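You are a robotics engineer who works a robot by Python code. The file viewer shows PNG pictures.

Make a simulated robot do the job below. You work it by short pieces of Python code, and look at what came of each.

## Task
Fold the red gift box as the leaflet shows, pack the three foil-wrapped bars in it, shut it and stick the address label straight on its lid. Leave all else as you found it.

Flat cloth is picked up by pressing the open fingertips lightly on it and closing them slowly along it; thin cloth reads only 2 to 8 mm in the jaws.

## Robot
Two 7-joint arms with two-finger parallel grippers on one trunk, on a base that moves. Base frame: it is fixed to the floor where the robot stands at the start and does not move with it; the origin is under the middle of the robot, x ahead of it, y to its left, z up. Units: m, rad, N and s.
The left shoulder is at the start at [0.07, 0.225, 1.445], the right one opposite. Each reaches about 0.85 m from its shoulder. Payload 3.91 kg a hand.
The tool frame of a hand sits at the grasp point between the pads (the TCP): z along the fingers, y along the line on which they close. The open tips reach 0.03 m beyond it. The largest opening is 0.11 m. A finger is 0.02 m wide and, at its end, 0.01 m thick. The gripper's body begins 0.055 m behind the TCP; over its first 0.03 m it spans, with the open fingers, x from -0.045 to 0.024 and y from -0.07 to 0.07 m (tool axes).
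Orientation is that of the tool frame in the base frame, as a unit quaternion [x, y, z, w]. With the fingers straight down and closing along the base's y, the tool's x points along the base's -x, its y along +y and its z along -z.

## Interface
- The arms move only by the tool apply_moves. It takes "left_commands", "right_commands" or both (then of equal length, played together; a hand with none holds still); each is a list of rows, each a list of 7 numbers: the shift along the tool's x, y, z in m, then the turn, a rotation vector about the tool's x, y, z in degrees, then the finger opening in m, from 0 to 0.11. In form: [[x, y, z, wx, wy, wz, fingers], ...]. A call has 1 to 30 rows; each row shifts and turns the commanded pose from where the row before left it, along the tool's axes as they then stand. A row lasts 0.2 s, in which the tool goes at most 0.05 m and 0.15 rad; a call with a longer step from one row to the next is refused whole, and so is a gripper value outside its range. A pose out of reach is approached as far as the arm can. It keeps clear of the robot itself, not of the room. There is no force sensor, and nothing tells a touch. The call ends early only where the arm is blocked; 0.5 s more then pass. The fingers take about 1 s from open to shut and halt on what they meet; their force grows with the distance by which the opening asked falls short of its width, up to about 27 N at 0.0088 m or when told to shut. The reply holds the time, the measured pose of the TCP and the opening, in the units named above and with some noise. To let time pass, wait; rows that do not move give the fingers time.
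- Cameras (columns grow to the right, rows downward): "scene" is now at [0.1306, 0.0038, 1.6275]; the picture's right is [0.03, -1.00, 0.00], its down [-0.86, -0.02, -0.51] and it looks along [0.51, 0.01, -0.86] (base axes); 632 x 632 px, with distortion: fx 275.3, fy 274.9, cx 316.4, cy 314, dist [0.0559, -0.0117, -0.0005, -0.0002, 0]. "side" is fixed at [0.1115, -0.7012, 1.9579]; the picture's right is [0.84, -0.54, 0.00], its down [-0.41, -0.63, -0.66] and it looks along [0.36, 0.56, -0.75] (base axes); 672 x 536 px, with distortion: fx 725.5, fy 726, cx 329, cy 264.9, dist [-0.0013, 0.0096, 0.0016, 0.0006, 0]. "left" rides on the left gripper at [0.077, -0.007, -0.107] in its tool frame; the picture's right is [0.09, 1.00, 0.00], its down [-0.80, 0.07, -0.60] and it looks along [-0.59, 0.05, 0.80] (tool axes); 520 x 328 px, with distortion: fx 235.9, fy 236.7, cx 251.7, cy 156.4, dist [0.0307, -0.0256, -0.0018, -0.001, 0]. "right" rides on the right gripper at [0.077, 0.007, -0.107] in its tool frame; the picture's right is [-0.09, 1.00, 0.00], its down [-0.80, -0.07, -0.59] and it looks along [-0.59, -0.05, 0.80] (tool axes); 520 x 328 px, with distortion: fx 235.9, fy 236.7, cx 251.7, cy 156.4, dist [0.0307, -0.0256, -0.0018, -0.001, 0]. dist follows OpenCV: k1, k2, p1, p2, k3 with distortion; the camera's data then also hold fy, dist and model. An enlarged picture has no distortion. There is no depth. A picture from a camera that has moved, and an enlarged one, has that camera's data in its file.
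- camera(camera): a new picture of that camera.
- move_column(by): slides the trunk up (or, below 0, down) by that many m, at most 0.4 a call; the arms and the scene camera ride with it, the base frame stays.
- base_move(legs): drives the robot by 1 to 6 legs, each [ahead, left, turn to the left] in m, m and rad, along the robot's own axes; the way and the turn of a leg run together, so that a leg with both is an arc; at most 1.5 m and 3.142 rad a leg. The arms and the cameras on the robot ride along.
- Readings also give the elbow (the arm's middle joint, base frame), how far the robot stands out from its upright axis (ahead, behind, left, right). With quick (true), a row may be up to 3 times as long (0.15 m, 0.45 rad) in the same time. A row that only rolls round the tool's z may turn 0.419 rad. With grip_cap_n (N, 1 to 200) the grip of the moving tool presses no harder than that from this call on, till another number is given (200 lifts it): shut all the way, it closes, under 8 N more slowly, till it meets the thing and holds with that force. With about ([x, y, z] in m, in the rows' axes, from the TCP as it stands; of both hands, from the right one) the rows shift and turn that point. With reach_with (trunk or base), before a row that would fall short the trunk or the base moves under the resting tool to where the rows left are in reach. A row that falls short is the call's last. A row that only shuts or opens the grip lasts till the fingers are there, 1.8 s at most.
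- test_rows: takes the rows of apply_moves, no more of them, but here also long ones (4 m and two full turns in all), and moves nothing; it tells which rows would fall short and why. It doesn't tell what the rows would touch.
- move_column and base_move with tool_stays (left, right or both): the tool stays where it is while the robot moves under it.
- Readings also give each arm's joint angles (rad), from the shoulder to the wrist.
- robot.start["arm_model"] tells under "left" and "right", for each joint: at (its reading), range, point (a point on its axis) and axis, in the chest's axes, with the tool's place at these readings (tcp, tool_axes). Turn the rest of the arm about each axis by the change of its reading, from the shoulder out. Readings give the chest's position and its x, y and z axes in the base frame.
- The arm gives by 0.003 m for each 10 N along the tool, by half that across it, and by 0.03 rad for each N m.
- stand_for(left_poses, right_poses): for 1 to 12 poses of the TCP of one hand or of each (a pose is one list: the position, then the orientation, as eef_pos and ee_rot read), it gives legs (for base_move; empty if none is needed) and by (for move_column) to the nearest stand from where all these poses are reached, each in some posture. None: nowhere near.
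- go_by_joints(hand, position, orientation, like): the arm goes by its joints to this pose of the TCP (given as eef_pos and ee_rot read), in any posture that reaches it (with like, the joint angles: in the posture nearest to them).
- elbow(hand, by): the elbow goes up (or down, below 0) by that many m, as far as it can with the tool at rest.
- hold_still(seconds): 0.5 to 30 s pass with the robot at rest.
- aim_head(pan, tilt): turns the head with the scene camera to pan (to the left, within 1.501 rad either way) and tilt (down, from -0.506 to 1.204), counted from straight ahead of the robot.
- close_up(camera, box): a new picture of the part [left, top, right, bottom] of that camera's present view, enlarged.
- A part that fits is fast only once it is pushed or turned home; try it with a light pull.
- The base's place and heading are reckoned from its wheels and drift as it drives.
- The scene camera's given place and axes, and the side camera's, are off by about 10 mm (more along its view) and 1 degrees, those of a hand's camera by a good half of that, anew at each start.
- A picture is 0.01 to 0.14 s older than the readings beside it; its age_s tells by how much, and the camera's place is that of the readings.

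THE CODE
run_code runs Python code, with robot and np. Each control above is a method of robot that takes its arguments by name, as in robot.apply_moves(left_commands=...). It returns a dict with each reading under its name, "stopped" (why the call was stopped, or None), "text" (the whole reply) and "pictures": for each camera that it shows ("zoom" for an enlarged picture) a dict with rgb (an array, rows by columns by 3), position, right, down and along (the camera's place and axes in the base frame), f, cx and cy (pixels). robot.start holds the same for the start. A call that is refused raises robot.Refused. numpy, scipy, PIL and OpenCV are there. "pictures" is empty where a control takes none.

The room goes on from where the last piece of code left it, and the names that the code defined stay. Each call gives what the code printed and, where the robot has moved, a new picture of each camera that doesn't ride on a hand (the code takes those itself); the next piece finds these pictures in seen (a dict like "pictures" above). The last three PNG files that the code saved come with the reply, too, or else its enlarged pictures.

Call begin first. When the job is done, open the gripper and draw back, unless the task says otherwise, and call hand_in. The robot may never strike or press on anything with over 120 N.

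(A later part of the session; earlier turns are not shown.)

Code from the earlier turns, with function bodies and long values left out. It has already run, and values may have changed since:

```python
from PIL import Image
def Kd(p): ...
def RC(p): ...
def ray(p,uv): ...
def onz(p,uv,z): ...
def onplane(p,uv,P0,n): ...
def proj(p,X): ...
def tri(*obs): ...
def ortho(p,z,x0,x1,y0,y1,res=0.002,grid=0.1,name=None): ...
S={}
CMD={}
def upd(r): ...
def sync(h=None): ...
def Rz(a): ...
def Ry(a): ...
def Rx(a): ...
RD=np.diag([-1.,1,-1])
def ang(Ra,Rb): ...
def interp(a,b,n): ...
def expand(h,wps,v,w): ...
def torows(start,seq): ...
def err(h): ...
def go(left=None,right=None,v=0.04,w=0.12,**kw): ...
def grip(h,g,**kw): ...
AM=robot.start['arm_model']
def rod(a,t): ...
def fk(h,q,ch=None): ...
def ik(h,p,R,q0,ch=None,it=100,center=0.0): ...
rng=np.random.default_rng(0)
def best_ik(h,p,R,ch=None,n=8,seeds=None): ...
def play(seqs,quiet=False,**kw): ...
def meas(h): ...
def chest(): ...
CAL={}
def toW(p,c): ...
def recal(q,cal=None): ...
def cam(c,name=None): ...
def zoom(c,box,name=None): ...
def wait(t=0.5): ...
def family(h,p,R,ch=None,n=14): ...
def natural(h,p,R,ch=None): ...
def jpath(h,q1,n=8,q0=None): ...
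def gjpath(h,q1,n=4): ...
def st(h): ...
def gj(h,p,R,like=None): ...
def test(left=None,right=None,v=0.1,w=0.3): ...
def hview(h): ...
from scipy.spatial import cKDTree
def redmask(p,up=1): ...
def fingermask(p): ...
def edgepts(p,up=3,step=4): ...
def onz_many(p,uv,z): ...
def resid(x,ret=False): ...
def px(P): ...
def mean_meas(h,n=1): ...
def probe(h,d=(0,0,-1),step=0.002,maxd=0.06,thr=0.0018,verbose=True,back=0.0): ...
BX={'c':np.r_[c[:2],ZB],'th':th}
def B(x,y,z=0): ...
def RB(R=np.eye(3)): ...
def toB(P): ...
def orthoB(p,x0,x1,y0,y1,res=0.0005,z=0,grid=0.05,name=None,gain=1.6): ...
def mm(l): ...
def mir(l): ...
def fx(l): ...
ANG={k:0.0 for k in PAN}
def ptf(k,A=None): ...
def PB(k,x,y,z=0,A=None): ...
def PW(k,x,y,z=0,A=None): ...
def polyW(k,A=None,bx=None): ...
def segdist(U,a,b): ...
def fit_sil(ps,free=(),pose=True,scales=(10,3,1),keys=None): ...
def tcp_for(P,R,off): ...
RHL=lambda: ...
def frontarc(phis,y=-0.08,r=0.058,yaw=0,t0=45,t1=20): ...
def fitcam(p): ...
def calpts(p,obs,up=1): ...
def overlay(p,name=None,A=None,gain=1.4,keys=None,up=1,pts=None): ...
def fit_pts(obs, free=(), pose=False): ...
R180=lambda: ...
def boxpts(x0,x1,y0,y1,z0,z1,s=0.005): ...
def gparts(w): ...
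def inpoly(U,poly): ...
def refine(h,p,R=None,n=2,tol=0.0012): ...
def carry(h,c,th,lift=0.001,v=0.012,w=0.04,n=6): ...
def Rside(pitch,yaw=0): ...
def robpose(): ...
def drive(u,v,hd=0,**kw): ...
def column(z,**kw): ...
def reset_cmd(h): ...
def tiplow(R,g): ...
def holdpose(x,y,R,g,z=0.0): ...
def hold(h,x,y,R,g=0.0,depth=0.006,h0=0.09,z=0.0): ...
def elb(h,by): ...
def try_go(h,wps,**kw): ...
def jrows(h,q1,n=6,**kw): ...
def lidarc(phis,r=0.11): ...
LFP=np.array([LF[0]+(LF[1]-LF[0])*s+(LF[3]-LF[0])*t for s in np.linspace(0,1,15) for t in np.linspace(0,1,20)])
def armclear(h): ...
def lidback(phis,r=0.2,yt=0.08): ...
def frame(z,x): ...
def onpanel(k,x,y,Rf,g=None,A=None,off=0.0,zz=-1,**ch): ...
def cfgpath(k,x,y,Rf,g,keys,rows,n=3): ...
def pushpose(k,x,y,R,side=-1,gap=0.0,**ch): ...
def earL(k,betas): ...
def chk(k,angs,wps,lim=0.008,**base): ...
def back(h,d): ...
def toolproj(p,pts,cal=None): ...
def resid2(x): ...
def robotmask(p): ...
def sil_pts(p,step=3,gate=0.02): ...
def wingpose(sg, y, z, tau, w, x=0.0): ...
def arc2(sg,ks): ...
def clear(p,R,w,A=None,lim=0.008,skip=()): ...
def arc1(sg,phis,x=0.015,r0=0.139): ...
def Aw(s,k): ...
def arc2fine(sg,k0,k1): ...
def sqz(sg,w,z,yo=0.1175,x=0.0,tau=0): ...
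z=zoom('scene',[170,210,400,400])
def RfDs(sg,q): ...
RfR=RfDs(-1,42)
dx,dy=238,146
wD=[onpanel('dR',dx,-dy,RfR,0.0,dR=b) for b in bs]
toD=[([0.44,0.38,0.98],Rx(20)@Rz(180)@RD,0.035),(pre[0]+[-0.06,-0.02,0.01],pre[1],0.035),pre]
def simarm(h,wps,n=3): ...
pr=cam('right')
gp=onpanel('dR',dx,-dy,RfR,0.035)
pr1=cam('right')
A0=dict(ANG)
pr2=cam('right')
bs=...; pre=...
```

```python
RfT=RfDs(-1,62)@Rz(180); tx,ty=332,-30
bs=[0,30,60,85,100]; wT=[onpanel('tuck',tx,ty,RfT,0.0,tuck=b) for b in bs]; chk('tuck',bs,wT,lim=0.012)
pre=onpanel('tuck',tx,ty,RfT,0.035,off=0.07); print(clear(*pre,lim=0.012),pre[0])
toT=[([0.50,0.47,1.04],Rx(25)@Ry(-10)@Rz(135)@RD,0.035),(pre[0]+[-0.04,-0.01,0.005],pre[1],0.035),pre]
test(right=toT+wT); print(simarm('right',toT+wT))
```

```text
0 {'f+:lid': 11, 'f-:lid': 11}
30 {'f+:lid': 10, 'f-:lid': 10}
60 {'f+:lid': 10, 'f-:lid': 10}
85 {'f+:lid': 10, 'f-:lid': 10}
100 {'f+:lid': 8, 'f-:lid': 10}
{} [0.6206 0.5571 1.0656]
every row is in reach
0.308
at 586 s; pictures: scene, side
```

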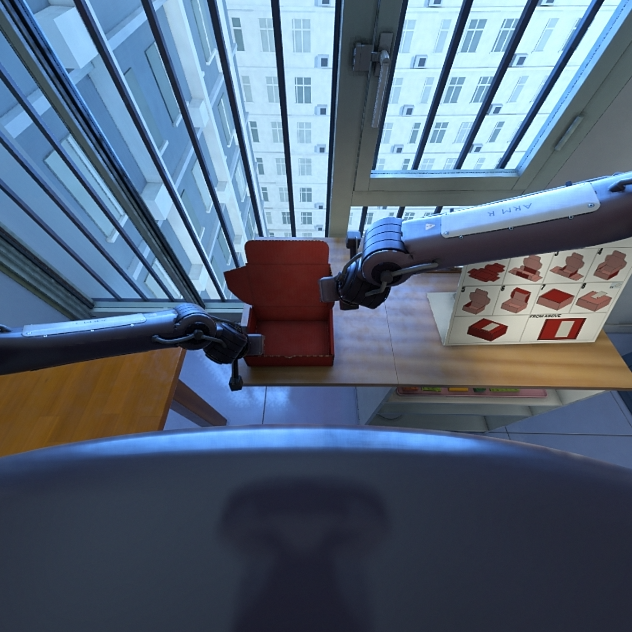

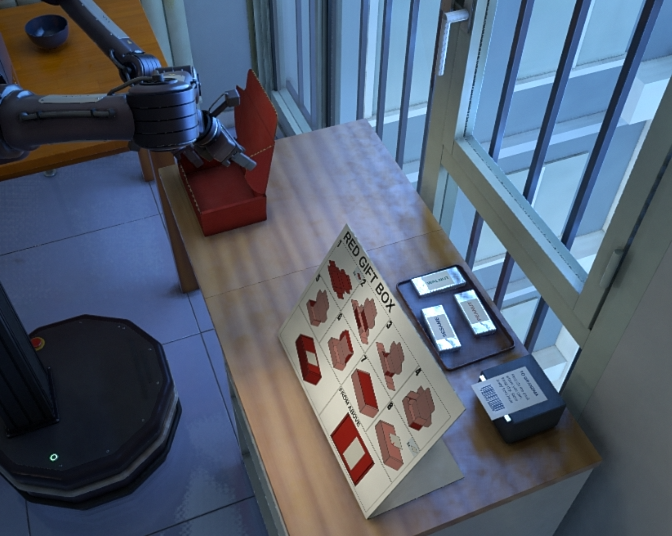

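```python
for q_ in (15,25,35):
    bs=[0,60,90,119]; print('q',q_); chk('dL',bs,[onpanel('dL',232,148,RfDs(1,q_),0.0,dL=b) for b in bs],lim=0.009,tuck=57)
go(right=toT); pr=cam('right')
gp=onpanel('tuck',tx,ty,RfT,0.035); go(right=[gp],v=0.02); refine('right',gp[0],tol=0.002,n=1); pr1=cam('right'); A0=dict(ANG)
grip('right',0.0); go(right=[onpanel('tuck',tx,ty,RfT,0.0,tuck=b) for b in np.linspace(0,100,11)[1:]],v=0.012,w=0.09); z1=zoom('side',[200,40,340,250])
go(right=[onpanel('tuck',tx,ty,RfT,0.0,tuck=b) for b in (86,72,58)],v=0.012,w=0.09); grip('right',0.04); ANG['tuck']=56; go(right=[back('right',0.065)]); st('right')
Image.fromarray(np.vstack([overlay(pr1,A=A0),overlay(cam('right'))])).save('b.png'); overlay(zoom('scene',[170,210,400,400]),'a.png')
```

```text
q 15
0 {}
60 {}
90 {}
119 {'f+:lid': 4}
q 25
0 {}
60 {}
90 {}
119 {'f+:lid': 4}
q 35
0 {}
60 {}
90 {}
119 {'f+:lid': 5}
right pos [0.6216 0.5566 1.0665] err mm [ 1.  -0.5  0.9] deg [-0.2  0.1  0.1] w 0.0356 t 591.3
right pos [0.6077 0.5909 1.0067] err mm [-0.1  1.   1.5] deg [-0.2  0.1  0.1] w 0.0356 t 593.1
right refined [-0.1  1.   1.5]
right pos [0.6076 0.5904 1.0071] err mm [-0.2  0.5  1.9] deg [-0.2  0.1  0.1] w 0.0024 t 594.1
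right pos [0.5548 0.5876 0.9665] err mm [-2.2 -2.4  0.9] deg [-0.1  0.5  0.1] w 0.0024 t 598.5
right pos [0.5674 0.5893 0.9947] err mm [-1.3 -0.7  1.4] deg [-0.2 -0.1 -0.2] w 0.0024 t 600.7
right pos [0.5688 0.589  0.9948] err mm [ 0.1 -1.   1.5] deg [-0.1  0.1 -0.2] w 0.0406 t 602.2
right pos [0.5277 0.5591 1.0351] err mm [ 0.3 -0.4  2. ] deg [-0.2  0.  -0.2] w 0.0406 t 603.1
right [ 1.3   0.76 -1.6   2.02 -0.52 -0.65  0.59] elbow [0.2968 0.1482 1.2311] chest z 1.2937
at 603 s; pictures: scene, side, b.png, a.png
```

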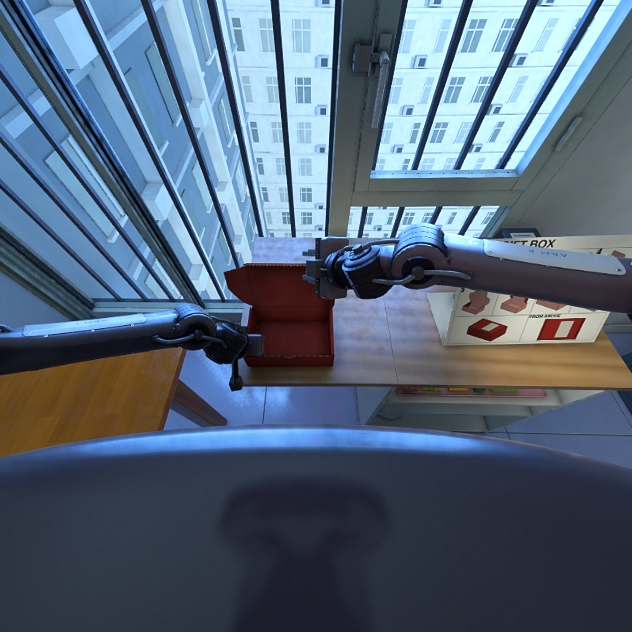

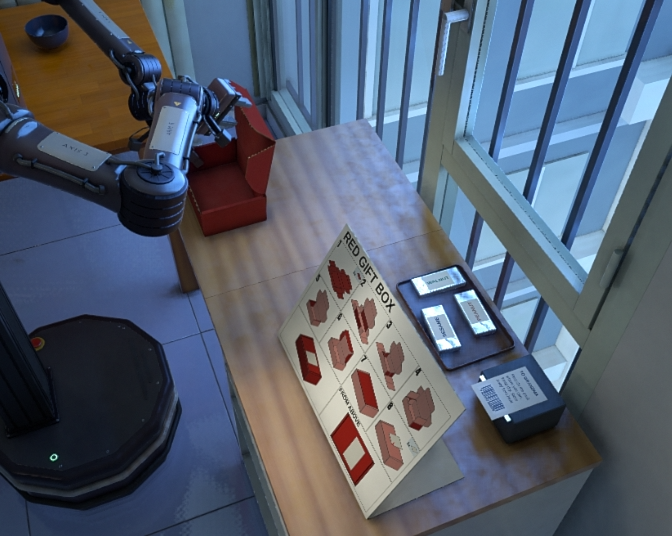

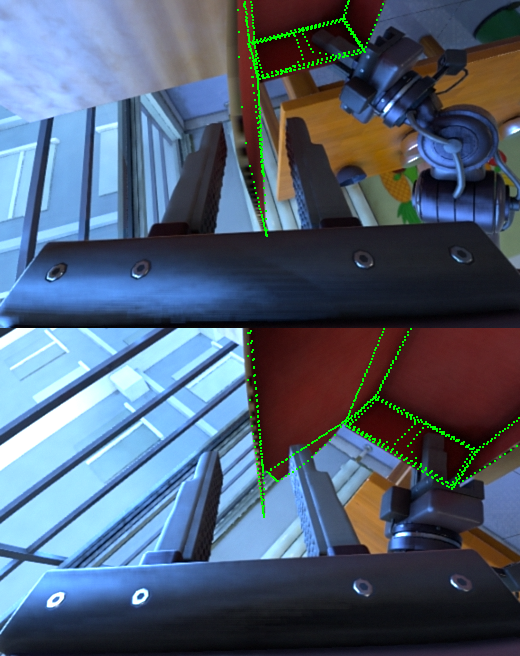

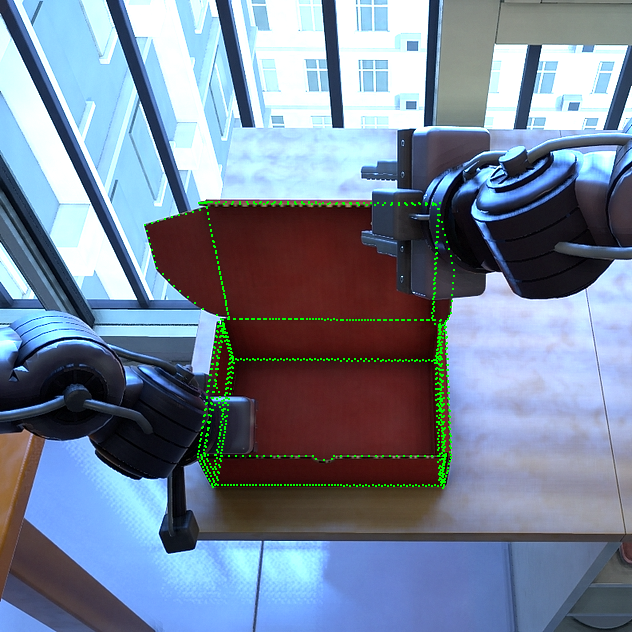

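```python
Rp=RB(Ry(-25)@RD); pg=B(-0.035,-0.114,0.05)
toG=[([0.44,0.48,0.97],Ry(-20)@Rz(45)@RD,0.04),(pg+RB()@[-0.02,0,0.08],Rp,0.04)]
test(right=toG+[(pg,Rp)]); go(right=toG); go(right=[(pg,Rp,0.04)],v=0.02); refine('right',pg,tol=0.002,n=1); st('right')
grip('left',0.04); grip('right',0.0); go(left=[(CMD['left'][0]+[-0.02,0,0.085],None)])
RfL=RfDs(1,35); dx,dy=235,147
pre=onpanel('dL',dx,dy,RfL,0.035,off=0.06); wD=[onpanel('dL',dx,dy,RfL,0.0,dL=b) for b in (0,30,60,90,119)]
toD=[([0.43,0.82,0.95],Rx(-15)@Rz(-90)@RD,0.035),([0.45,0.84,0.96],Rx(-25)@Rz(-180)@RD,0.035),(pre[0]+[-0.06,0.02,0.01],pre[1],0.035),pre]
test(left=toD+wD)
```

```text
every row is in reach
right pos [0.4355 0.5055 0.8845] err mm [ 1.6 -0.7  2. ] deg [ 0.2  0.2 -0. ] w 0.0406 t 606.8
right pos [0.4552 0.507  0.804 ] err mm [1.3 0.8 1.5] deg [0.2 0.3 0.1] w 0.0406 t 608.3
right refined [ 1.8 -2.3 -1. ]
right [ 1.14  0.43 -1.88  1.63 -0.85 -0.81  2.59] elbow [0.3251 0.2283 1.1706] chest z 1.2935
left pos [0.4531 0.7313 0.8033] err mm [-0.  -1.   0.8] deg [-0.2  0.  -0.2] w 0.0401 t 610.3
right pos [0.4546 0.5039 0.8025] err mm [ 2.  -1.5  1.5] deg [0.2 0.3 0.1] w 0.0091 t 611.3
left pos [0.4345 0.7329 0.8892] err mm [1.3 0.6 1.7] deg [-0.2  0.  -0.2] w 0.0401 t 612.5
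every row is in reach
at 612 s; pictures: scene, side
```

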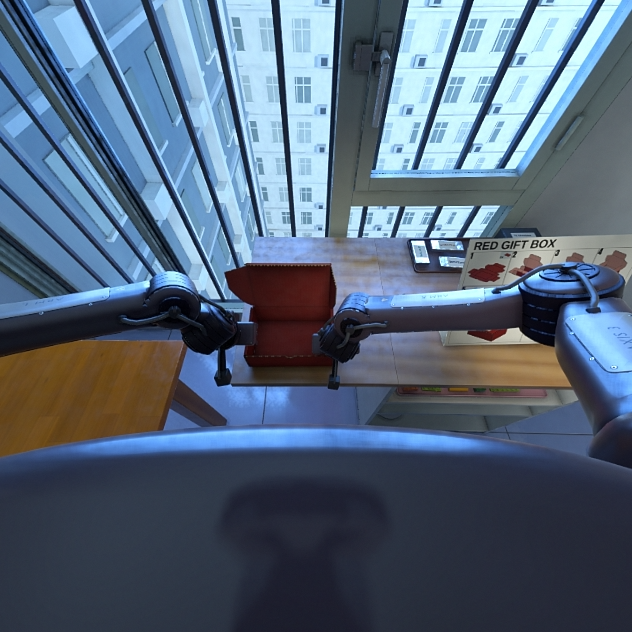

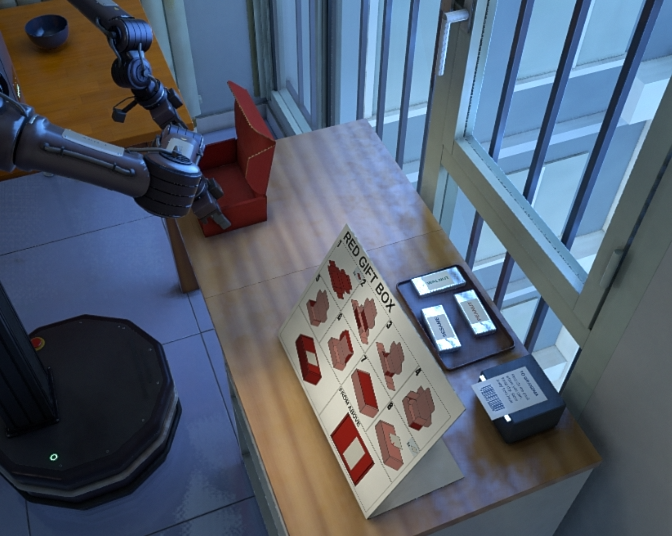

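```python
go(left=toD); z=zoom('scene',[170,210,400,400]); pl=cam('left'); fit_sil([z,pl],scales=(2,1))
gp=onpanel('dL',dx,dy,RfL,0.035); go(left=[gp],v=0.02); refine('left',gp[0],tol=0.002,n=1); pr1=cam('left'); A0=dict(ANG)
grip('left',0.0); go(left=[onpanel('dL',dx,dy,RfL,0.0,dL=b) for b in np.linspace(0,119,13)[1:]],v=0.012,w=0.09); wait(0.5)
go(left=[onpanel('dL',dx,dy,RfL,0.0,dL=b) for b in (106,93,80)],v=0.012,w=0.09); grip('left',0.04); ANG['dL']=78; go(left=[back('left',0.06)]); st('left')
Image.fromarray(np.vstack([overlay(pr1,A=A0),overlay(cam('left'))])).save('b.png')
go(left=[([0.40,0.82,0.98],None)])
z=zoom('scene',[190,230,380,390]); fit_sil([z,cam('left')],free=['dL','dR','tuck','lid'],scales=(2,1)); overlay(z,'a.png')
```

```text
left pos [0.6018 0.8154 0.9424] err mm [ 2.2 -0.5 -0.6] deg [-0.2 -0.1 -0. ] w 0.035 t 622.1
box [0.4861 0.6195 0.7525] -0.74 {} med 0.83
left pos [0.5869 0.764  0.9112] err mm [-1.7 -1.2  1.3] deg [-0.2  0.1 -0. ] w 0.035 t 624.0
left refined [ 1.3 -0.   0. ]
left pos [0.5886 0.7667 0.9094] err mm [-1.6  0.2  0.9] deg [-0.2  0.2 -0.2] w 0.002 t 625.6
left pos [0.5496 0.7013 0.9193] err mm [-0.1 -2.1  1.4] deg [-0.3  0.  -0.1] w 0.002 t 631.1
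left pos [0.5467 0.7299 0.9205] err mm [ 1.2 -1.1  1.6] deg [-0.2  0.2 -0.1] w 0.002 t 634.3
left pos [0.5464 0.7309 0.9198] err mm [ 0.9 -0.2  0.9] deg [-0.1 -0.3 -0. ] w 0.0405 t 635.0
left pos [0.5057 0.7393 0.9638] err mm [ 0.2 -0.9  1.2] deg [-0.2 -0.3 -0. ] w 0.0405 t 635.9
left [ 0.94  1.13 -1.37  2.12 -0.54 -0.77 -1.32] elbow [0.1897 1.0474 1.2096] chest z 1.2913
left pos [0.3999 0.8212 0.9791] err mm [-0.1  1.2 -0.9] deg [-0.2 -0.3 -0. ] w 0.0405 t 637.9
box [0.4862 0.6191 0.7525] -0.63 {'dL': np.float64(80.5), 'dR': np.float64(80.7), 'tuck': np.float64(60.2), 'lid': np.float64(-8.2)} med 0.54
at 638 s; pictures: scene, side, b.png, a.png
```

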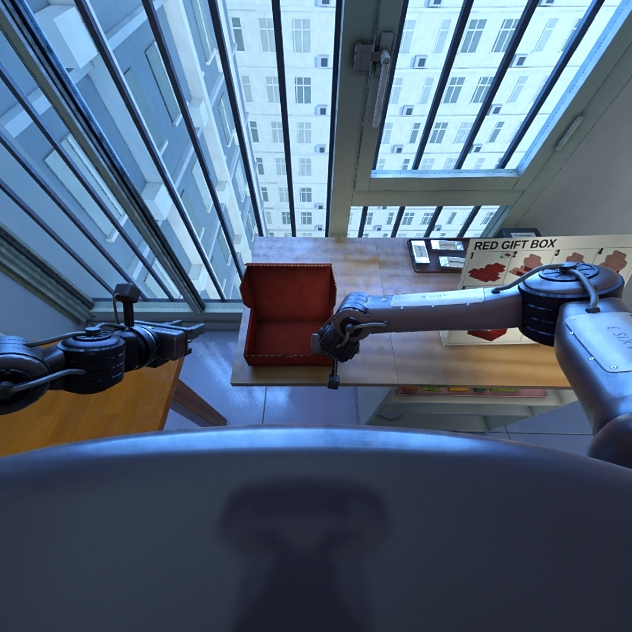

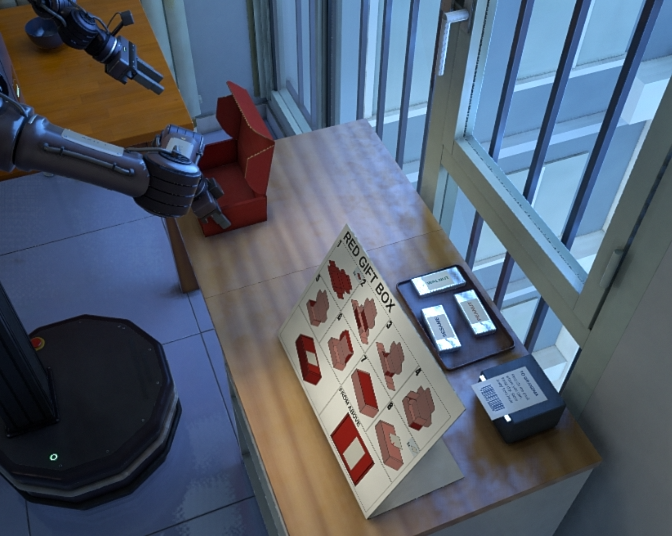

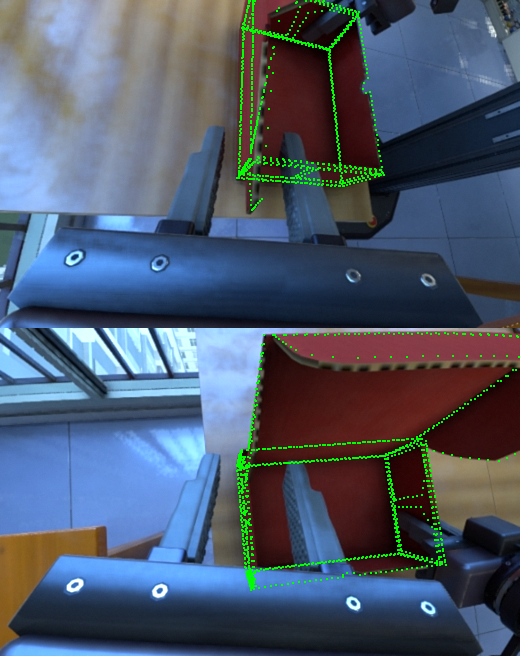

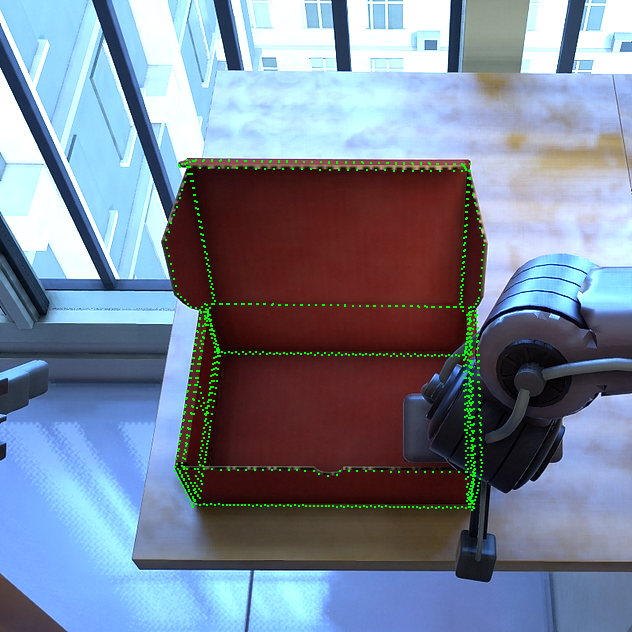

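```python
grip('right',0.04); go(right=[(CMD['right'][0]+[-0.02,0,0.085],None),([0.33,0.50,0.95],Ry(-25)@RD)])
zs1=zoom('scene',[400,215,540,345]); zd1=zoom('side',[385,250,570,450]); zd0=zoom('side',[170,60,330,260])
overlay(zs1,'a.png',keys=[],gain=1.2); overlay(zd1,'b.png',keys=[],gain=1.2); overlay(zd0,'c.png')
```

```text
right pos [0.4541 0.5053 0.8029] err mm [ 1.4 -0.2  1.9] deg [-0.1  0.4 -0.1] w 0.0401 t 638.7
right pos [0.3294 0.5005 0.9502] err mm [-0.6  0.5  0.2] deg [-0.   0.  -0.1] w 0.0401 t 642.2
at 642 s; pictures: scene, side, a.png, b.png, c.png
```

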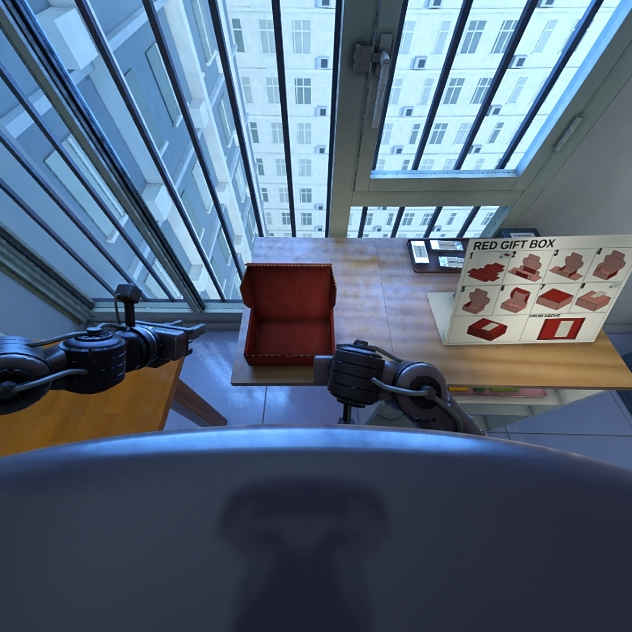

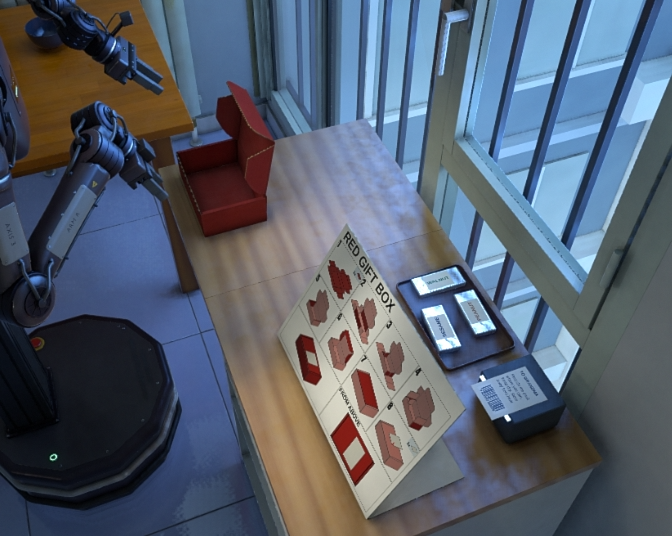

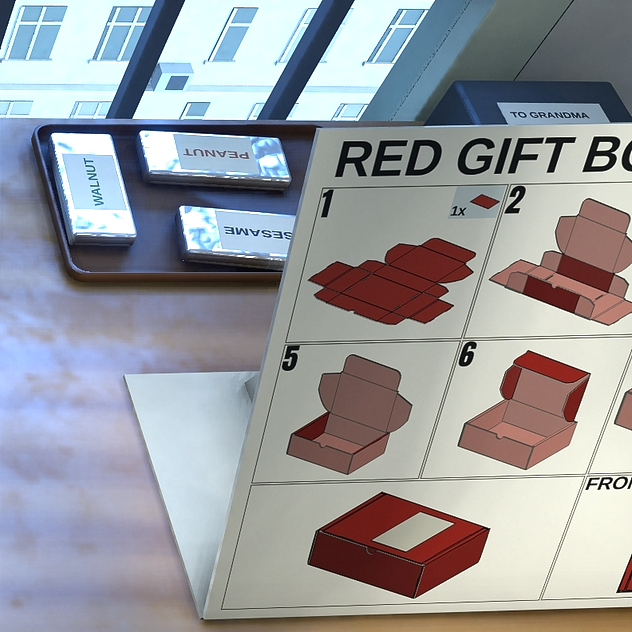

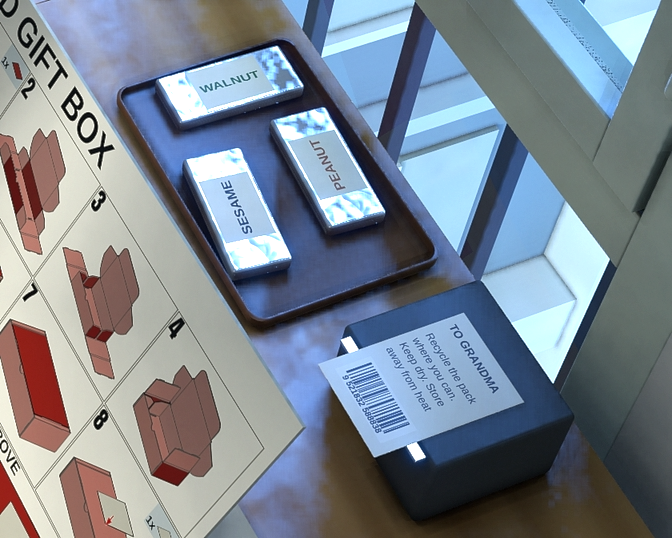

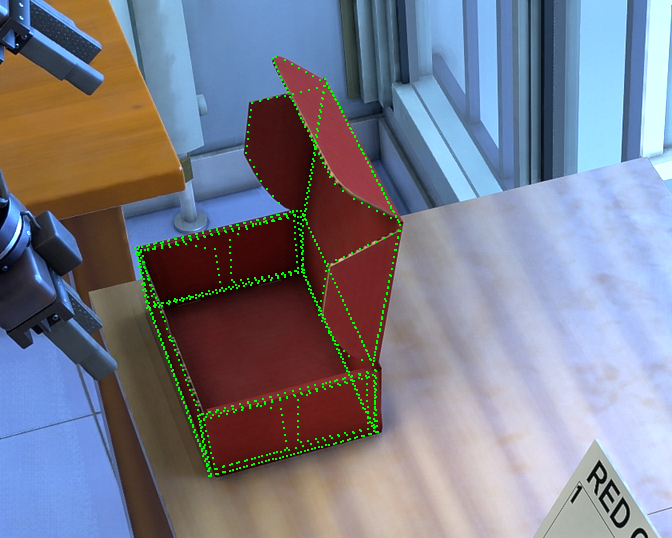

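```python
st('left'); st('right')
print(robpose())
import inspect
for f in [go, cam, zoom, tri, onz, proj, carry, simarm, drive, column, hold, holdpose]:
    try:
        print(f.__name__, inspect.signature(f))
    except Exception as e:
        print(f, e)
ps = cam('scene','s_now')
pd = cam('side','d_now')
print(type(ps), list(ps.keys()) if isinstance(ps,dict) else None)
print(type(zs1), type(zd1))
```

```text
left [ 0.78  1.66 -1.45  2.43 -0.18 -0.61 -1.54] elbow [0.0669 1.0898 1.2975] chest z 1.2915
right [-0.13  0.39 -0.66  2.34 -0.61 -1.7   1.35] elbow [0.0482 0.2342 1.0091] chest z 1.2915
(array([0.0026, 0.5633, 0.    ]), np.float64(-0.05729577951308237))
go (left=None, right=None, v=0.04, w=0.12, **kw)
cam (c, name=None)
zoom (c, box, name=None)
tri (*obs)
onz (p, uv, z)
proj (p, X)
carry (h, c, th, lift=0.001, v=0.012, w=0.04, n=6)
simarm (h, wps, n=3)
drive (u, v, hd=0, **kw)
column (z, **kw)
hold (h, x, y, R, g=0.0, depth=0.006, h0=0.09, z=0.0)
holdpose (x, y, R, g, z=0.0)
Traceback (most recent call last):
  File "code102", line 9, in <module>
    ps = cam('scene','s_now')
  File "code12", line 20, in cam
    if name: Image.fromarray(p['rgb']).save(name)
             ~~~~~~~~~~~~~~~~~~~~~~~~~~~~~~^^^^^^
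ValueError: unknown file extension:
at 642 s; pictures: none, as the robot has not moved
```

```python
ps = cam('scene','s_now.png')
pd = cam('side','d_now.png')
print(type(ps), list(ps.keys()) if isinstance(ps,dict) else None)
print(type(zs1), type(zd1))
print(CAL)
```

```text
<class 'dict'> ['position', 'right', 'down', 'along', 'f', 'cx', 'cy', 'fy', 'dist', 'model', 'age_s', 'rgb', 'cam', 'raw']
<class 'dict'> <class 'dict'>
{'left': array([ 0.0002, -0.0097,  0.0046, -0.0118, -0.0026, -0.0168]), 'right': array([-0.0013, -0.0085,  0.0131, -0.013 , -0.006 , -0.0017]), 'scene': array([ 0.0032,  0.0137, -0.0039,  0.0065,  0.0119, -0.0047]), 'side': array([ 0.0006,  0.001 , -0.0044, -0.0037,  0.0109,  0.0044])}
at 642 s; pictures: s_now.png, d_now.png
```

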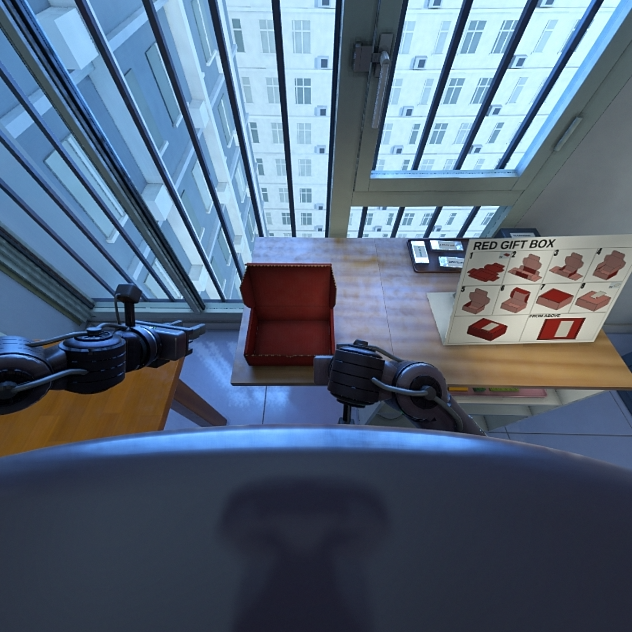

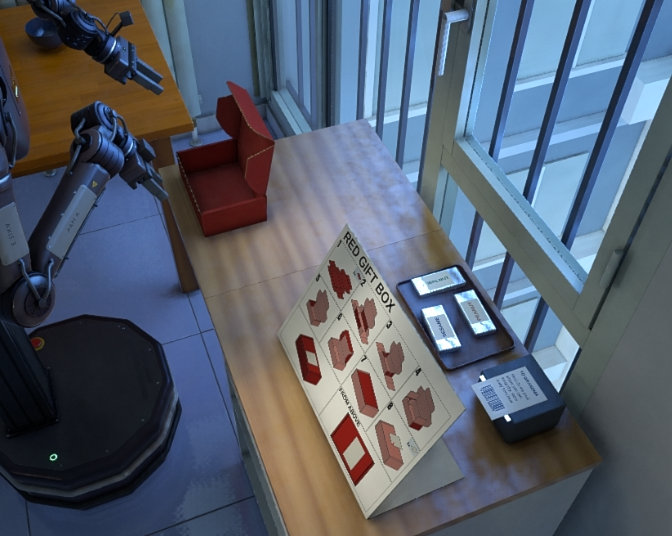

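```python
zl = zoom('scene',[430,220,632,370],'zl.png')
Image.fromarray(zs1['rgb']).save('zs1.png'); Image.fromarray(zd1['rgb']).save('zd1.png')
W=[((51,133),(156,81)),((108,134),(275,47)),((135,235),(303,89)),((72,234),(180,121))]
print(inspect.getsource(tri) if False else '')
for z in (0.765,0.77,0.775):
    print(z)
    for nm,pts in dict(W=[(156,81),(275,47),(303,89),(180,121)],P=[(272,119),(323,107),(385,213),(329,226)],S=[(239,148),(185,160),(233,272),(290,259)]).items():
        print(nm, np.round([onz(zd1,p,z) for p in pts],3).tolist())
    for nm,pts in dict(W=[(51,133),(108,134),(135,235),(72,234)],P=[(139,130),(278,137),(290,178),(148,170)],S=[(180,206),(188,252)]).items():
        print(' s',nm, np.round([onz(zs1,p,z) for p in pts],3).tolist())
```

```text
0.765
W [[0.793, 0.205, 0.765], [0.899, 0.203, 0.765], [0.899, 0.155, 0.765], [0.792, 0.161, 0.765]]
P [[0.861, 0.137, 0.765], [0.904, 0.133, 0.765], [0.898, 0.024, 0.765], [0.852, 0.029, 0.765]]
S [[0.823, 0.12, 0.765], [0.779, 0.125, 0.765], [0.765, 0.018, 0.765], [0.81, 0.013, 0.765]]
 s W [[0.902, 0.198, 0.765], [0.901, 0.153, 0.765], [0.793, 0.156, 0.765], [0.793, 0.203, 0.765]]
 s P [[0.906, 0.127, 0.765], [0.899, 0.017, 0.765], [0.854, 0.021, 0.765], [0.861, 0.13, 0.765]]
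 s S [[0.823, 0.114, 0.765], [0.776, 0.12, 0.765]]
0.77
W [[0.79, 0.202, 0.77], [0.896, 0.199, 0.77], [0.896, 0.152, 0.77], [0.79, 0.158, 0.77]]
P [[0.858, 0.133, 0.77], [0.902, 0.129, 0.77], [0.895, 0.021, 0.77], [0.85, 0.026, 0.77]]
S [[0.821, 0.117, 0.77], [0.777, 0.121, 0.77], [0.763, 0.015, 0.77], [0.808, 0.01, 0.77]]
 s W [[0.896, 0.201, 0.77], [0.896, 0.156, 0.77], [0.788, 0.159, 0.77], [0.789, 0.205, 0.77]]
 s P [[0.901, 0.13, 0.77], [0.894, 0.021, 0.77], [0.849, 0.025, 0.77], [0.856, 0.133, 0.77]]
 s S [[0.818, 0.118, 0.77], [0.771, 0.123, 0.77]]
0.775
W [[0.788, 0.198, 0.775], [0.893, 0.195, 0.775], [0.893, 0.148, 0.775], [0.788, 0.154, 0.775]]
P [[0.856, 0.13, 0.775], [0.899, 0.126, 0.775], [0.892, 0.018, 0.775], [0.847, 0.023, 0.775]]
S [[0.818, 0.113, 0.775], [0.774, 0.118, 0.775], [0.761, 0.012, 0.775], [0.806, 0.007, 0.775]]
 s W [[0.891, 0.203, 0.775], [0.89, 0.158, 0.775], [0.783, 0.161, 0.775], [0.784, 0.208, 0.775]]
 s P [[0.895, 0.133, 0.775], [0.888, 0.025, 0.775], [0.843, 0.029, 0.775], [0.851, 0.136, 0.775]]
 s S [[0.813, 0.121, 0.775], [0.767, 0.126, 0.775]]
at 642 s; pictures: zl.png, zs1.png, zd1.png
```

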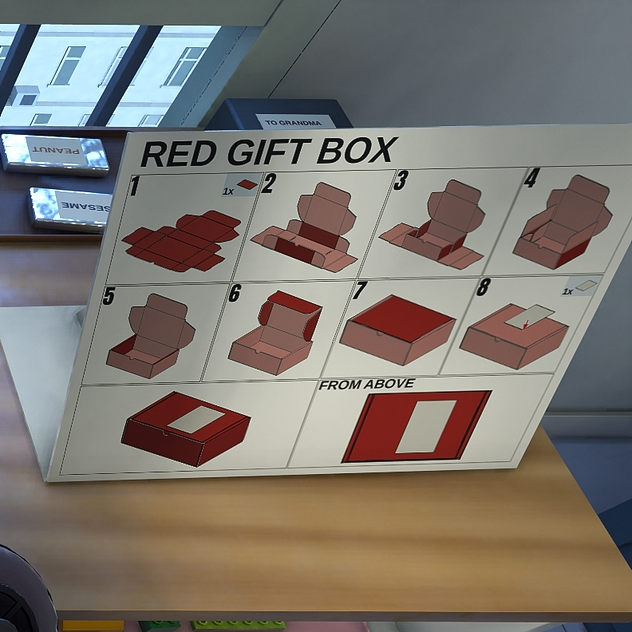

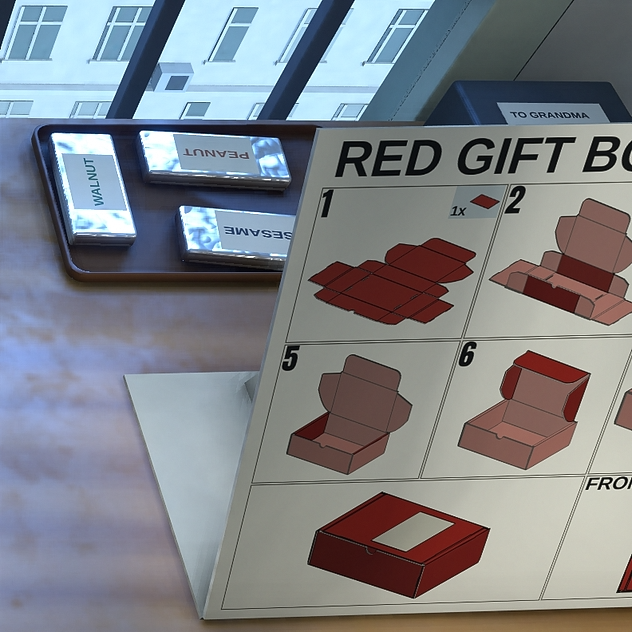

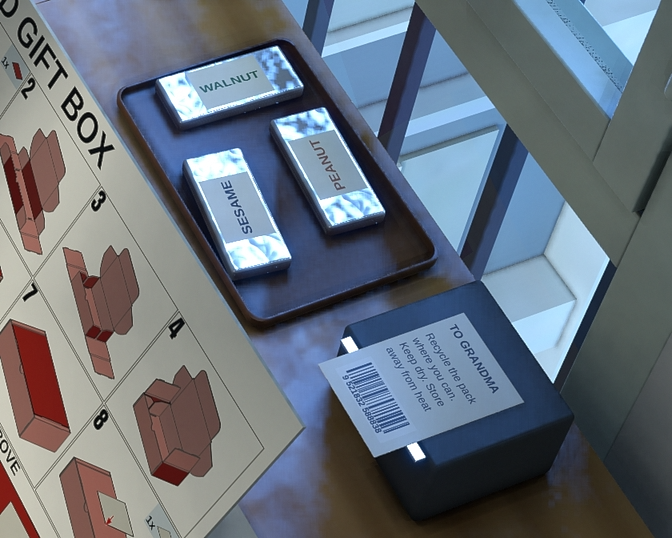

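```python
print(chest())
BARS={'W':(np.array([0.843,0.179,0.77]),-1.5),'P':(np.array([0.876,0.077,0.77]),86.),'S':(np.array([0.791,0.067,0.77]),83.6)}
LT=cKDTree(LFP)
def chat(u,v,hd,z):
    cp,cR=chest(); p,h=robpose(); off=Rz(-h)@(cp-p); off[2]=z
    return (np.array([u,v,0])+Rz(hd)@off, Rz(hd-h)@cR)
def armd(pts,p):
    P=np.vstack([np.linspace(a,b,10) for a,b in zip(pts[1:],list(pts[2:])+[p])]); return LT.query(P)[0].min()
def fam2(h,p,R,ch,n=12):
    out=[]; m=AM[h]
    for k in range(n):
        q0=rng.uniform(m['rg'][:,0]*0.7,m['rg'][:,1]*0.8)
        q,e,mg,pts=ik(h,np.array(p,float),R,q0,ch,it=40)
        if e<1e-3: out.append((armd(pts,p),mg,q,pts[3]))
    out.sort(key=lambda x:-x[0]); return out
import time
t0=time.time()
for stand in [(0.25,0.58,0,1.3),(0.25,0.58,-20,1.3),(0.08,0.3,0,1.3),(0.08,0.4,0,1.3),(0.25,0.58,0,1.2)]:
    ch=chat(*stand); print(stand)
    for k,(c,a) in BARS.items():
        for yaw in ([a] if k=='W' else [a,a-180]):
            f=fam2('right',c+[0,0,0.018],Rz(yaw)@RD,ch,n=8)
            print('  ',k,yaw,[(round(x[0],3),round(x[1],2)) for x in f[:3]], np.round(f[0][2],2) if f else None, np.round(f[0][3],2) if f else None)
print(time.time()-t0)
```

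```text
(array([0.0034, 0.5619, 1.2915]), array([[ 1.    ,  0.0005,  0.0016],
       [-0.0005,  1.    ,  0.0011],
       [-0.0016, -0.001 ,  1.    ]]))
(0.25, 0.58, 0, 1.3)
   W -1.5 [(np.float64(0.097), 0.51), (np.float64(0.095), 0.02), (np.float64(0.051), 0.52)] [ 0.75  0.14  0.33  0.54  0.43 -1.27 -0.72] [0.53 0.3  1.1 ]
   P 86.0 [] None None
   P -94.0 [] None None
   S 83.6 [(np.float64(0.099), 0.1), (np.float64(0.091), 0.15), (np.float64(0.066), 0.02)] [ 1.22  0.57 -2.46  0.44 -0.63  0.7   0.5 ] [0.56 0.2  1.2 ]
   S -96.4 [(np.float64(0.09), 0.14), (np.float64(0.09), 0.13), (np.float64(0.06), 0.09)] [ 1.11  0.48 -2.3   0.18 -0.8   0.73 -2.86] [0.56 0.23 1.17]
(0.25, 0.58, -20, 1.3)
   W -1.5 [] None None
   P 86.0 [] None None
   P -94.0 [] None None
   S 83.6 [] None None
   S -96.4 [] None None
(0.08, 0.3, 0, 1.3)
   W -1.5 [] None None
   P 86.0 [] None None
   P -94.0 [] None None
   S 83.6 [] None None
   S -96.4 [] None None
(0.08, 0.4, 0, 1.3)
   W -1.5 [] None None
   P 86.0 [] None None
   P -94.0 [] None None
   S 83.6 [] None None
   S -96.4 [] None None
(0.25, 0.58, 0, 1.2)
   W -1.5 [(np.float64(0.137), 0.19), (np.float64(0.136), 0.11), (np.float64(0.127), 0.02)] [ 1.36  0.04  1.8   0.58  1.28  0.07 -2.2 ] [0.61 0.32 1.13]
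   P 86.0 [(np.float64(0.051), 0.09), (np.float64(0.051), 0.09), (np.float64(0.051), 0.09)] [ 1.12  0.42  0.19  0.12 -0.   -1.28 -1.96] [0.57 0.23 1.1 ]
   P -94.0 [(np.float64(0.051), 0.09), (np.float64(0.051), 0.09), (np.float64(0.051), 0.09)] [ 1.12  0.42  0.19  0.12  0.   -1.28  1.18] [0.57 0.23 1.1 ]
   S 83.6 [(np.float64(0.099), 0.09), (np.float64(0.05), 0.08)] [ 1.61  0.77 -2.48  0.86 -0.84  0.55  0.41] [0.54 0.15 1.19]
   S -96.4 [(np.float64(0.099), 0.29), (np.float64(0.078), 0.09), (np.float64(0.077), 0.09)] [ 1.43  0.26  2.06  0.68  1.17  0.26 -0.91] [0.6  0.26 1.15]
9.191481113433838
at 642 s; pictures: none, as the robot has not moved
```

```python
z1=zoom('side',[0,0,336,536],'z1.png')
im=ortho(pd,0.0,-0.4,0.6,0.0,1.2,res=0.002,name='o1.png')
# column front edge guess
for uv in [(27,433),(55,425),(0,330),(12,160),(25,150)]:
    print(uv, np.round(onplane(pd,uv,np.array([0,0.563-0.06,0]),np.array([0,1.,0])),3), np.round(onplane(pd,uv,np.array([0,0.563+0.06,0]),np.array([0,1.,0])),3))
print(robot.start.keys())
print({k:v for k,v in robot.start.items() if k not in('pictures','arm_model','text')})
```

```text
(27, 433) [-0.142  0.503  0.206] [-0.183  0.623  0.026]
(55, 425) [-0.071  0.503  0.202] [-0.104  0.623  0.021]
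(0, 330) [-0.074  0.503  0.635] [-0.108  0.623  0.499]
(12, 160) [0.091 0.503 1.081] [0.074 0.623 0.991]
(25, 150) [0.118 0.503 1.097] [0.104 0.623 1.008]
dict_keys(['stopped', 'text', 'time_s', 'left_eef_pos', 'left_ee_rot', 'left_gripper_width', 'left_joint angles', 'left_elbow', 'right_eef_pos', 'right_ee_rot', 'right_gripper_width', 'right_joint angles', 'right_elbow', 'trunk travel left (down, up)', 'robot x, y, heading', 'stands out', 'chest position', 'chest axes', 'head pan, tilt', 'pictures', 'arm_model'])
{'stopped': None, 'time_s': 0.0, 'left_eef_pos': [0.4098, 0.5845, 1.0992], 'left_ee_rot': [0.0, 1.0, -0.001, -0.001], 'left_gripper_width': 0.1102, 'left_joint angles': [-0.759, 2.065, -0.037, 1.414, -0.754, 0.468, 1.812], 'left_elbow': [0.1827, 0.4891, 1.5347], 'right_eef_pos': [0.3675, -0.4667, 0.9733], 'right_ee_rot': [0.0, 1.0, -0.001, -0.001], 'right_gripper_width': 0.1102, 'right_joint angles': [0.002, 0.005, 0.682, 1.674, 0.035, -1.677, -0.716], 'right_elbow': [0.0874, -0.2376, 1.1434], 'trunk travel left (down, up)': [-0.94, 0.0], 'robot x, y, heading': [-0.0002, -0.0037, -0.0], 'stands out': [0.456, 0.265, 0.655, 0.537], 'chest position': [0.0038, 0.0015, 1.4445], 'chest axes': [[1.0, 0.0, -0.003], [0.0, 1.0, -0.0011], [0.003, 0.0011, 1.0]], 'head pan, tilt': [0.028, 1.026]}
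at 642 s; pictures: z1.png, o1.png
```

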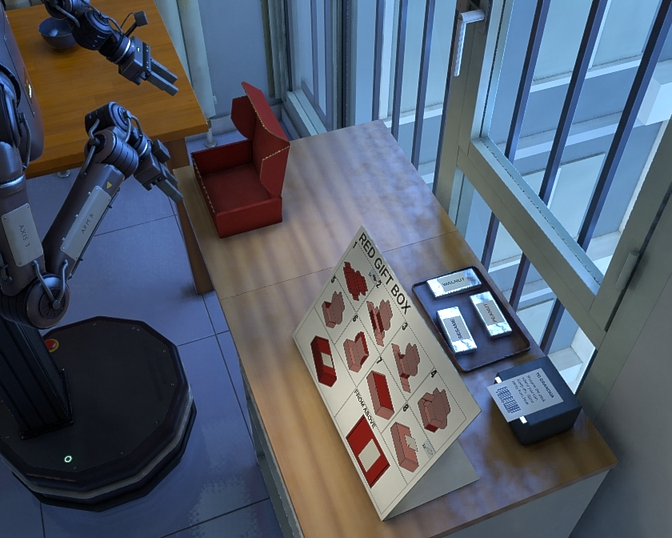

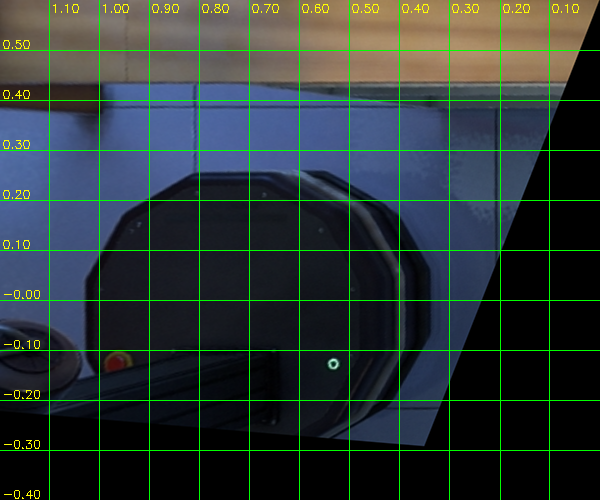

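```python
def GRASP(k,tilt):
    c,a=BARS[k]; yaw=a if k=='W' else a-180
    R=Rz(yaw)@Ry(-tilt)@RD
    tip=np.r_[c[:2],0.7585]
    return tip-0.03*R[:,2],R
def show(f):
    for x in f: print('     d %.3f mg %.2f'%(x[0],x[1]),np.round(x[2],2),np.round(x[3],2))
for stand in [(0.28,0.59,25,1.25),(0.30,0.59,15,1.25)]:
    ch=chat(*stand); print(stand)
    for k in 'PSW':
        p,R=GRASP(k,18); f=fam2('right',p,R,ch,n=14); print('  ',k); show(sorted([x for x in f if x[1]>0.15],key=lambda x:x[3][2])[::2])
    p=np.array([0.68,0.60,0.785]); R=Ry(-18)@RD; f=fam2('right',p,R,ch,n=14); print('  box'); show(sorted([x for x in f if x[1]>0.15],key=lambda x:x[3][2])[::2])
```

```text
(0.28, 0.59, 25, 1.25)
   P
     d 0.072 mg 0.57 [ 0.13  0.53  0.7   1.06  0.   -1.43  1.28] [0.55 0.29 1.  ]
     d 0.124 mg 0.61 [ 0.36  0.47  0.7   0.91  0.85 -1.3   0.42] [0.6  0.32 1.01]
     d 0.206 mg 0.53 [ 1.24  0.48  2.04  0.89  0.9   0.14 -0.94] [0.72 0.37 1.16]
     d 0.168 mg 0.22 [ 1.34  1.21 -2.23  0.89 -0.9   0.14 -2.78] [0.66 0.21 1.21]
   S
     d 0.080 mg 0.53 [-0.    0.35  0.8   1.32  0.64 -1.47  0.66] [0.5  0.31 0.97]
   W
     d 0.080 mg 0.48 [ 0.14  0.08  1.22  1.52 -0.63 -1.38 -0.13] [0.5  0.39 0.96]
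     d 0.114 mg 0.40 [ 0.22 -0.    1.2   1.57 -0.04 -1.42 -0.71] [0.51 0.43 0.96]
     d 0.133 mg 0.39 [ 0.27 -0.01  1.17  1.56  0.31 -1.41 -1.04] [0.52 0.44 0.96]
     d 0.146 mg 0.40 [ 0.33 -0.    1.17  1.53  0.57 -1.39 -1.3 ] [0.54 0.44 0.97]
     d 0.113 mg 0.65 [-0.51  1.73 -0.51  1.56 -0.29 -0.01  2.12] [0.59 0.16 1.28]
  box
     d 0.197 mg 0.24 [-0.13  0.31 -0.75  1.93  1.22 -1.4   0.01] [0.45 0.33 0.96]
     d 0.180 mg 0.49 [-0.14  0.39 -0.75  1.96  0.98 -1.43  0.28] [0.46 0.31 0.97]
(0.3, 0.59, 15, 1.25)
   P
     d 0.068 mg 0.56 [ 0.28  0.46  0.43  1.06  0.21 -1.45  1.14] [0.55 0.27 1.  ]
     d 0.050 mg 0.56 [ 0.25  0.51  0.45  1.06 -0.16 -1.45  1.48] [0.54 0.26 1.  ]
     d 0.172 mg 0.27 [ 0.87  0.25  1.13  0.74  1.2  -0.58 -0.29] [0.66 0.36 1.07]
     d 0.197 mg 0.50 [ 1.22  0.25  1.87  0.87  0.97  0.09 -0.81] [0.7  0.37 1.15]
   S
     d 0.049 mg 0.49 [ 0.01  0.36  0.59  1.38  0.28 -1.52  1.06] [0.47 0.28 0.97]
     d 0.007 mg 0.51 [-0.01  0.44  0.69  1.34 -0.66 -1.5   1.88] [0.47 0.26 0.98]
   W
     d 0.076 mg 0.43 [ 0.14  0.03  0.96  1.54 -0.53 -1.38 -0.14] [0.48 0.38 0.96]
     d 0.134 mg 0.32 [ 0.28 -0.08  0.93  1.55  0.48 -1.38 -1.13] [0.51 0.42 0.97]
     d 0.152 mg 0.31 [ 0.42 -0.09  0.99  1.49  0.89 -1.31 -1.59] [0.55 0.43 0.98]
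     d 0.032 mg 0.45 [-0.25  0.96  0.18  1.46 -1.02 -0.54  1.37] [0.47 0.14 1.08]
     d 0.094 mg 0.86 [ 0.79  1.46 -1.45  1.53 -0.61 -0.15  1.88] [0.54 0.11 1.21]
  box
     d 0.178 mg 0.43 [ 0.01  0.33 -0.97  1.87  1.04 -1.45  0.23] [0.46 0.31 0.96]
     d 0.155 mg 0.55 [ 0.04  0.41 -0.68  1.9  -0.81 -1.46  1.82] [0.48 0.29 0.97]
     d 0.159 mg 0.54 [-0.03  0.44 -0.8   1.95  0.04 -1.47  1.1 ] [0.46 0.28 0.97]
at 642 s; pictures: none, as the robot has not moved
```

```python
for stand in [(0.31,0.595,40,1.25),(0.33,0.595,50,1.25)]:
    ch=chat(*stand); print(stand, 'shoulder',np.round(fk('right',np.zeros(7),ch)[2][1],3))
    for k in 'PSW':
        p,R=GRASP(k,16); f=fam2('right',p,R,ch,n=16); print('  ',k); show(sorted([x for x in f if x[1]>0.15],key=lambda x:x[2][4])[::2])
    for y in (0.58,0.70):
        p=np.array([0.70,y,0.785]); R=Ry(-16)@RD; f=fam2('right',p,R,ch,n=14); print('  box',y); show(sorted([x for x in f if x[1]>0.15],key=lambda x:x[2][4])[::2])
```

```text
(0.31, 0.595, 40, 1.25) shoulder [0.508 0.463 1.25 ]
   P
     d 0.049 mg 0.31 [-0.44  0.77  1.07  0.95 -1.16 -1.05  2.42] [0.59 0.24 1.06]
     d 0.119 mg 0.57 [-0.1   0.43  1.24  1.2   0.13 -1.44  0.96] [0.58 0.34 0.99]
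     d 0.228 mg 0.16 [ 1.46  0.97  2.41  1.14  0.56  0.25 -1.52] [0.79 0.37 1.22]
     d 0.238 mg 0.42 [ 1.07  0.77  2.14  1.03  0.97 -0.07 -1.07] [0.78 0.41 1.14]
     d 0.238 mg 0.39 [ 0.91  0.7   2.    0.99  1.08 -0.25 -0.9 ] [0.77 0.41 1.11]
   S
     d 0.056 mg 0.21 [-0.89  0.72  1.01  1.24 -1.23 -0.71  2.8 ] [0.52 0.2  1.11]
     d 0.160 mg 0.55 [ 0.21  1.79 -1.65  1.42 -0.34  0.15 -2.45] [0.69 0.23 1.3 ]
     d 0.138 mg 0.47 [-0.01  0.32  1.35  1.31  1.   -1.38  0.02] [0.58 0.38 0.97]
     d 0.175 mg 0.38 [ 0.87  0.62  2.06  1.28  1.09 -0.4  -1.06] [0.76 0.43 1.09]
     d 0.171 mg 0.19 [ 0.32  0.41  1.61  1.22  1.28 -1.02 -0.55] [0.66 0.41 1.  ]
   W
     d 0.016 mg 0.28 [-0.71  0.46  1.13  1.49 -1.19 -0.63  1.04] [0.48 0.24 1.05]
     d 0.110 mg 0.49 [ 0.17  0.09  1.75  1.59 -0.65 -1.48 -0.39] [0.57 0.46 0.96]
     d 0.134 mg 0.19 [2.78 1.27 1.86 1.62 0.28 0.02 2.42] [0.72 0.26 1.31]
  box 0.58
     d 0.099 mg 0.28 [-0.23  0.89 -0.41  2.14 -1.19 -1.17  2.64] [0.63 0.27 1.06]
     d 0.182 mg 0.32 [-0.63  0.36 -0.26  2.19  0.57 -1.33  0.57] [0.46 0.29 1.01]
     d 0.243 mg 0.35 [-0.56  0.1  -0.27  2.15  1.12 -1.25 -0.15] [0.42 0.35 0.99]
  box 0.7
     d 0.383 mg 0.19 [ 1.57  0.41 -2.38  1.94 -0.96 -0.49 -2.53] [0.79 0.56 1.24]
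     d 0.186 mg 0.46 [-0.09  0.46 -0.75  1.96  0.76 -1.55  0.77] [0.58 0.36 0.98]
(0.33, 0.595, 50, 1.25) shoulder [0.547 0.5   1.25 ]
   P
     d 0.078 mg 0.29 [-0.82  0.69  1.2   0.97 -1.18 -0.78  2.54] [0.6  0.25 1.09]
     d 0.105 mg 0.62 [-0.33  0.41  1.6   1.17 -0.54 -1.39  1.49] [0.6  0.34 1.  ]
     d 0.124 mg 0.59 [-0.27  0.38  1.59  1.2  -0.26 -1.42  1.21] [0.6  0.36 0.99]
     d 0.229 mg 0.49 [ 2.25  1.41  2.07  1.21  0.16  0.32 -2.02] [0.8  0.33 1.26]
     d 0.209 mg 0.42 [ 0.08  0.54  1.65  1.03  1.04 -1.18 -0.18] [0.69 0.41 1.  ]
   S
     d 0.066 mg 0.60 [-0.35  0.22  1.76  1.36 -0.66 -1.41  1.48] [0.55 0.37 0.98]
     d 0.163 mg 0.29 [-0.86  1.74 -1.27  1.4   0.32  0.14 -1.99] [0.79 0.33 1.27]
     d 0.166 mg 0.21 [ 1.57  1.32  2.35  1.38  0.52  0.08 -1.8 ] [0.81 0.36 1.24]
     d 0.175 mg 0.30 [ 0.56  0.75  2.27  1.24  1.13 -0.55 -1.05] [0.78 0.44 1.07]
     d 0.175 mg 0.24 [ 0.26  0.54  2.01  1.21  1.22 -0.93 -0.72] [0.71 0.43 1.01]
   W
     d 0.033 mg 0.22 [-0.74  0.24  1.42  1.46 -1.25 -0.65  0.88] [0.49 0.3  1.04]
     d 0.161 mg 0.48 [ 0.22  0.15  1.92  1.61  0.38 -1.52 -1.42] [0.63 0.5  0.96]
     d 0.142 mg 0.34 [ 2.18  1.34  1.94  1.57  0.73 -0.11  2.66] [0.8  0.34 1.27]
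  box 0.58
     d 0.123 mg 0.21 [-0.92  0.56 -0.04  2.3  -0.08 -1.24  1.45] [0.55 0.25 1.08]
     d 0.299 mg 0.23 [-0.8  -0.17 -0.05  2.27  0.86 -1.11 -0.07] [0.38 0.38 1.03]
  box 0.7
     d 0.195 mg 0.44 [-0.33  0.39 -0.2   2.07 -0.99 -1.53  2.2 ] [0.59 0.37 0.98]
at 642 s; pictures: none, as the robot has not moved
```

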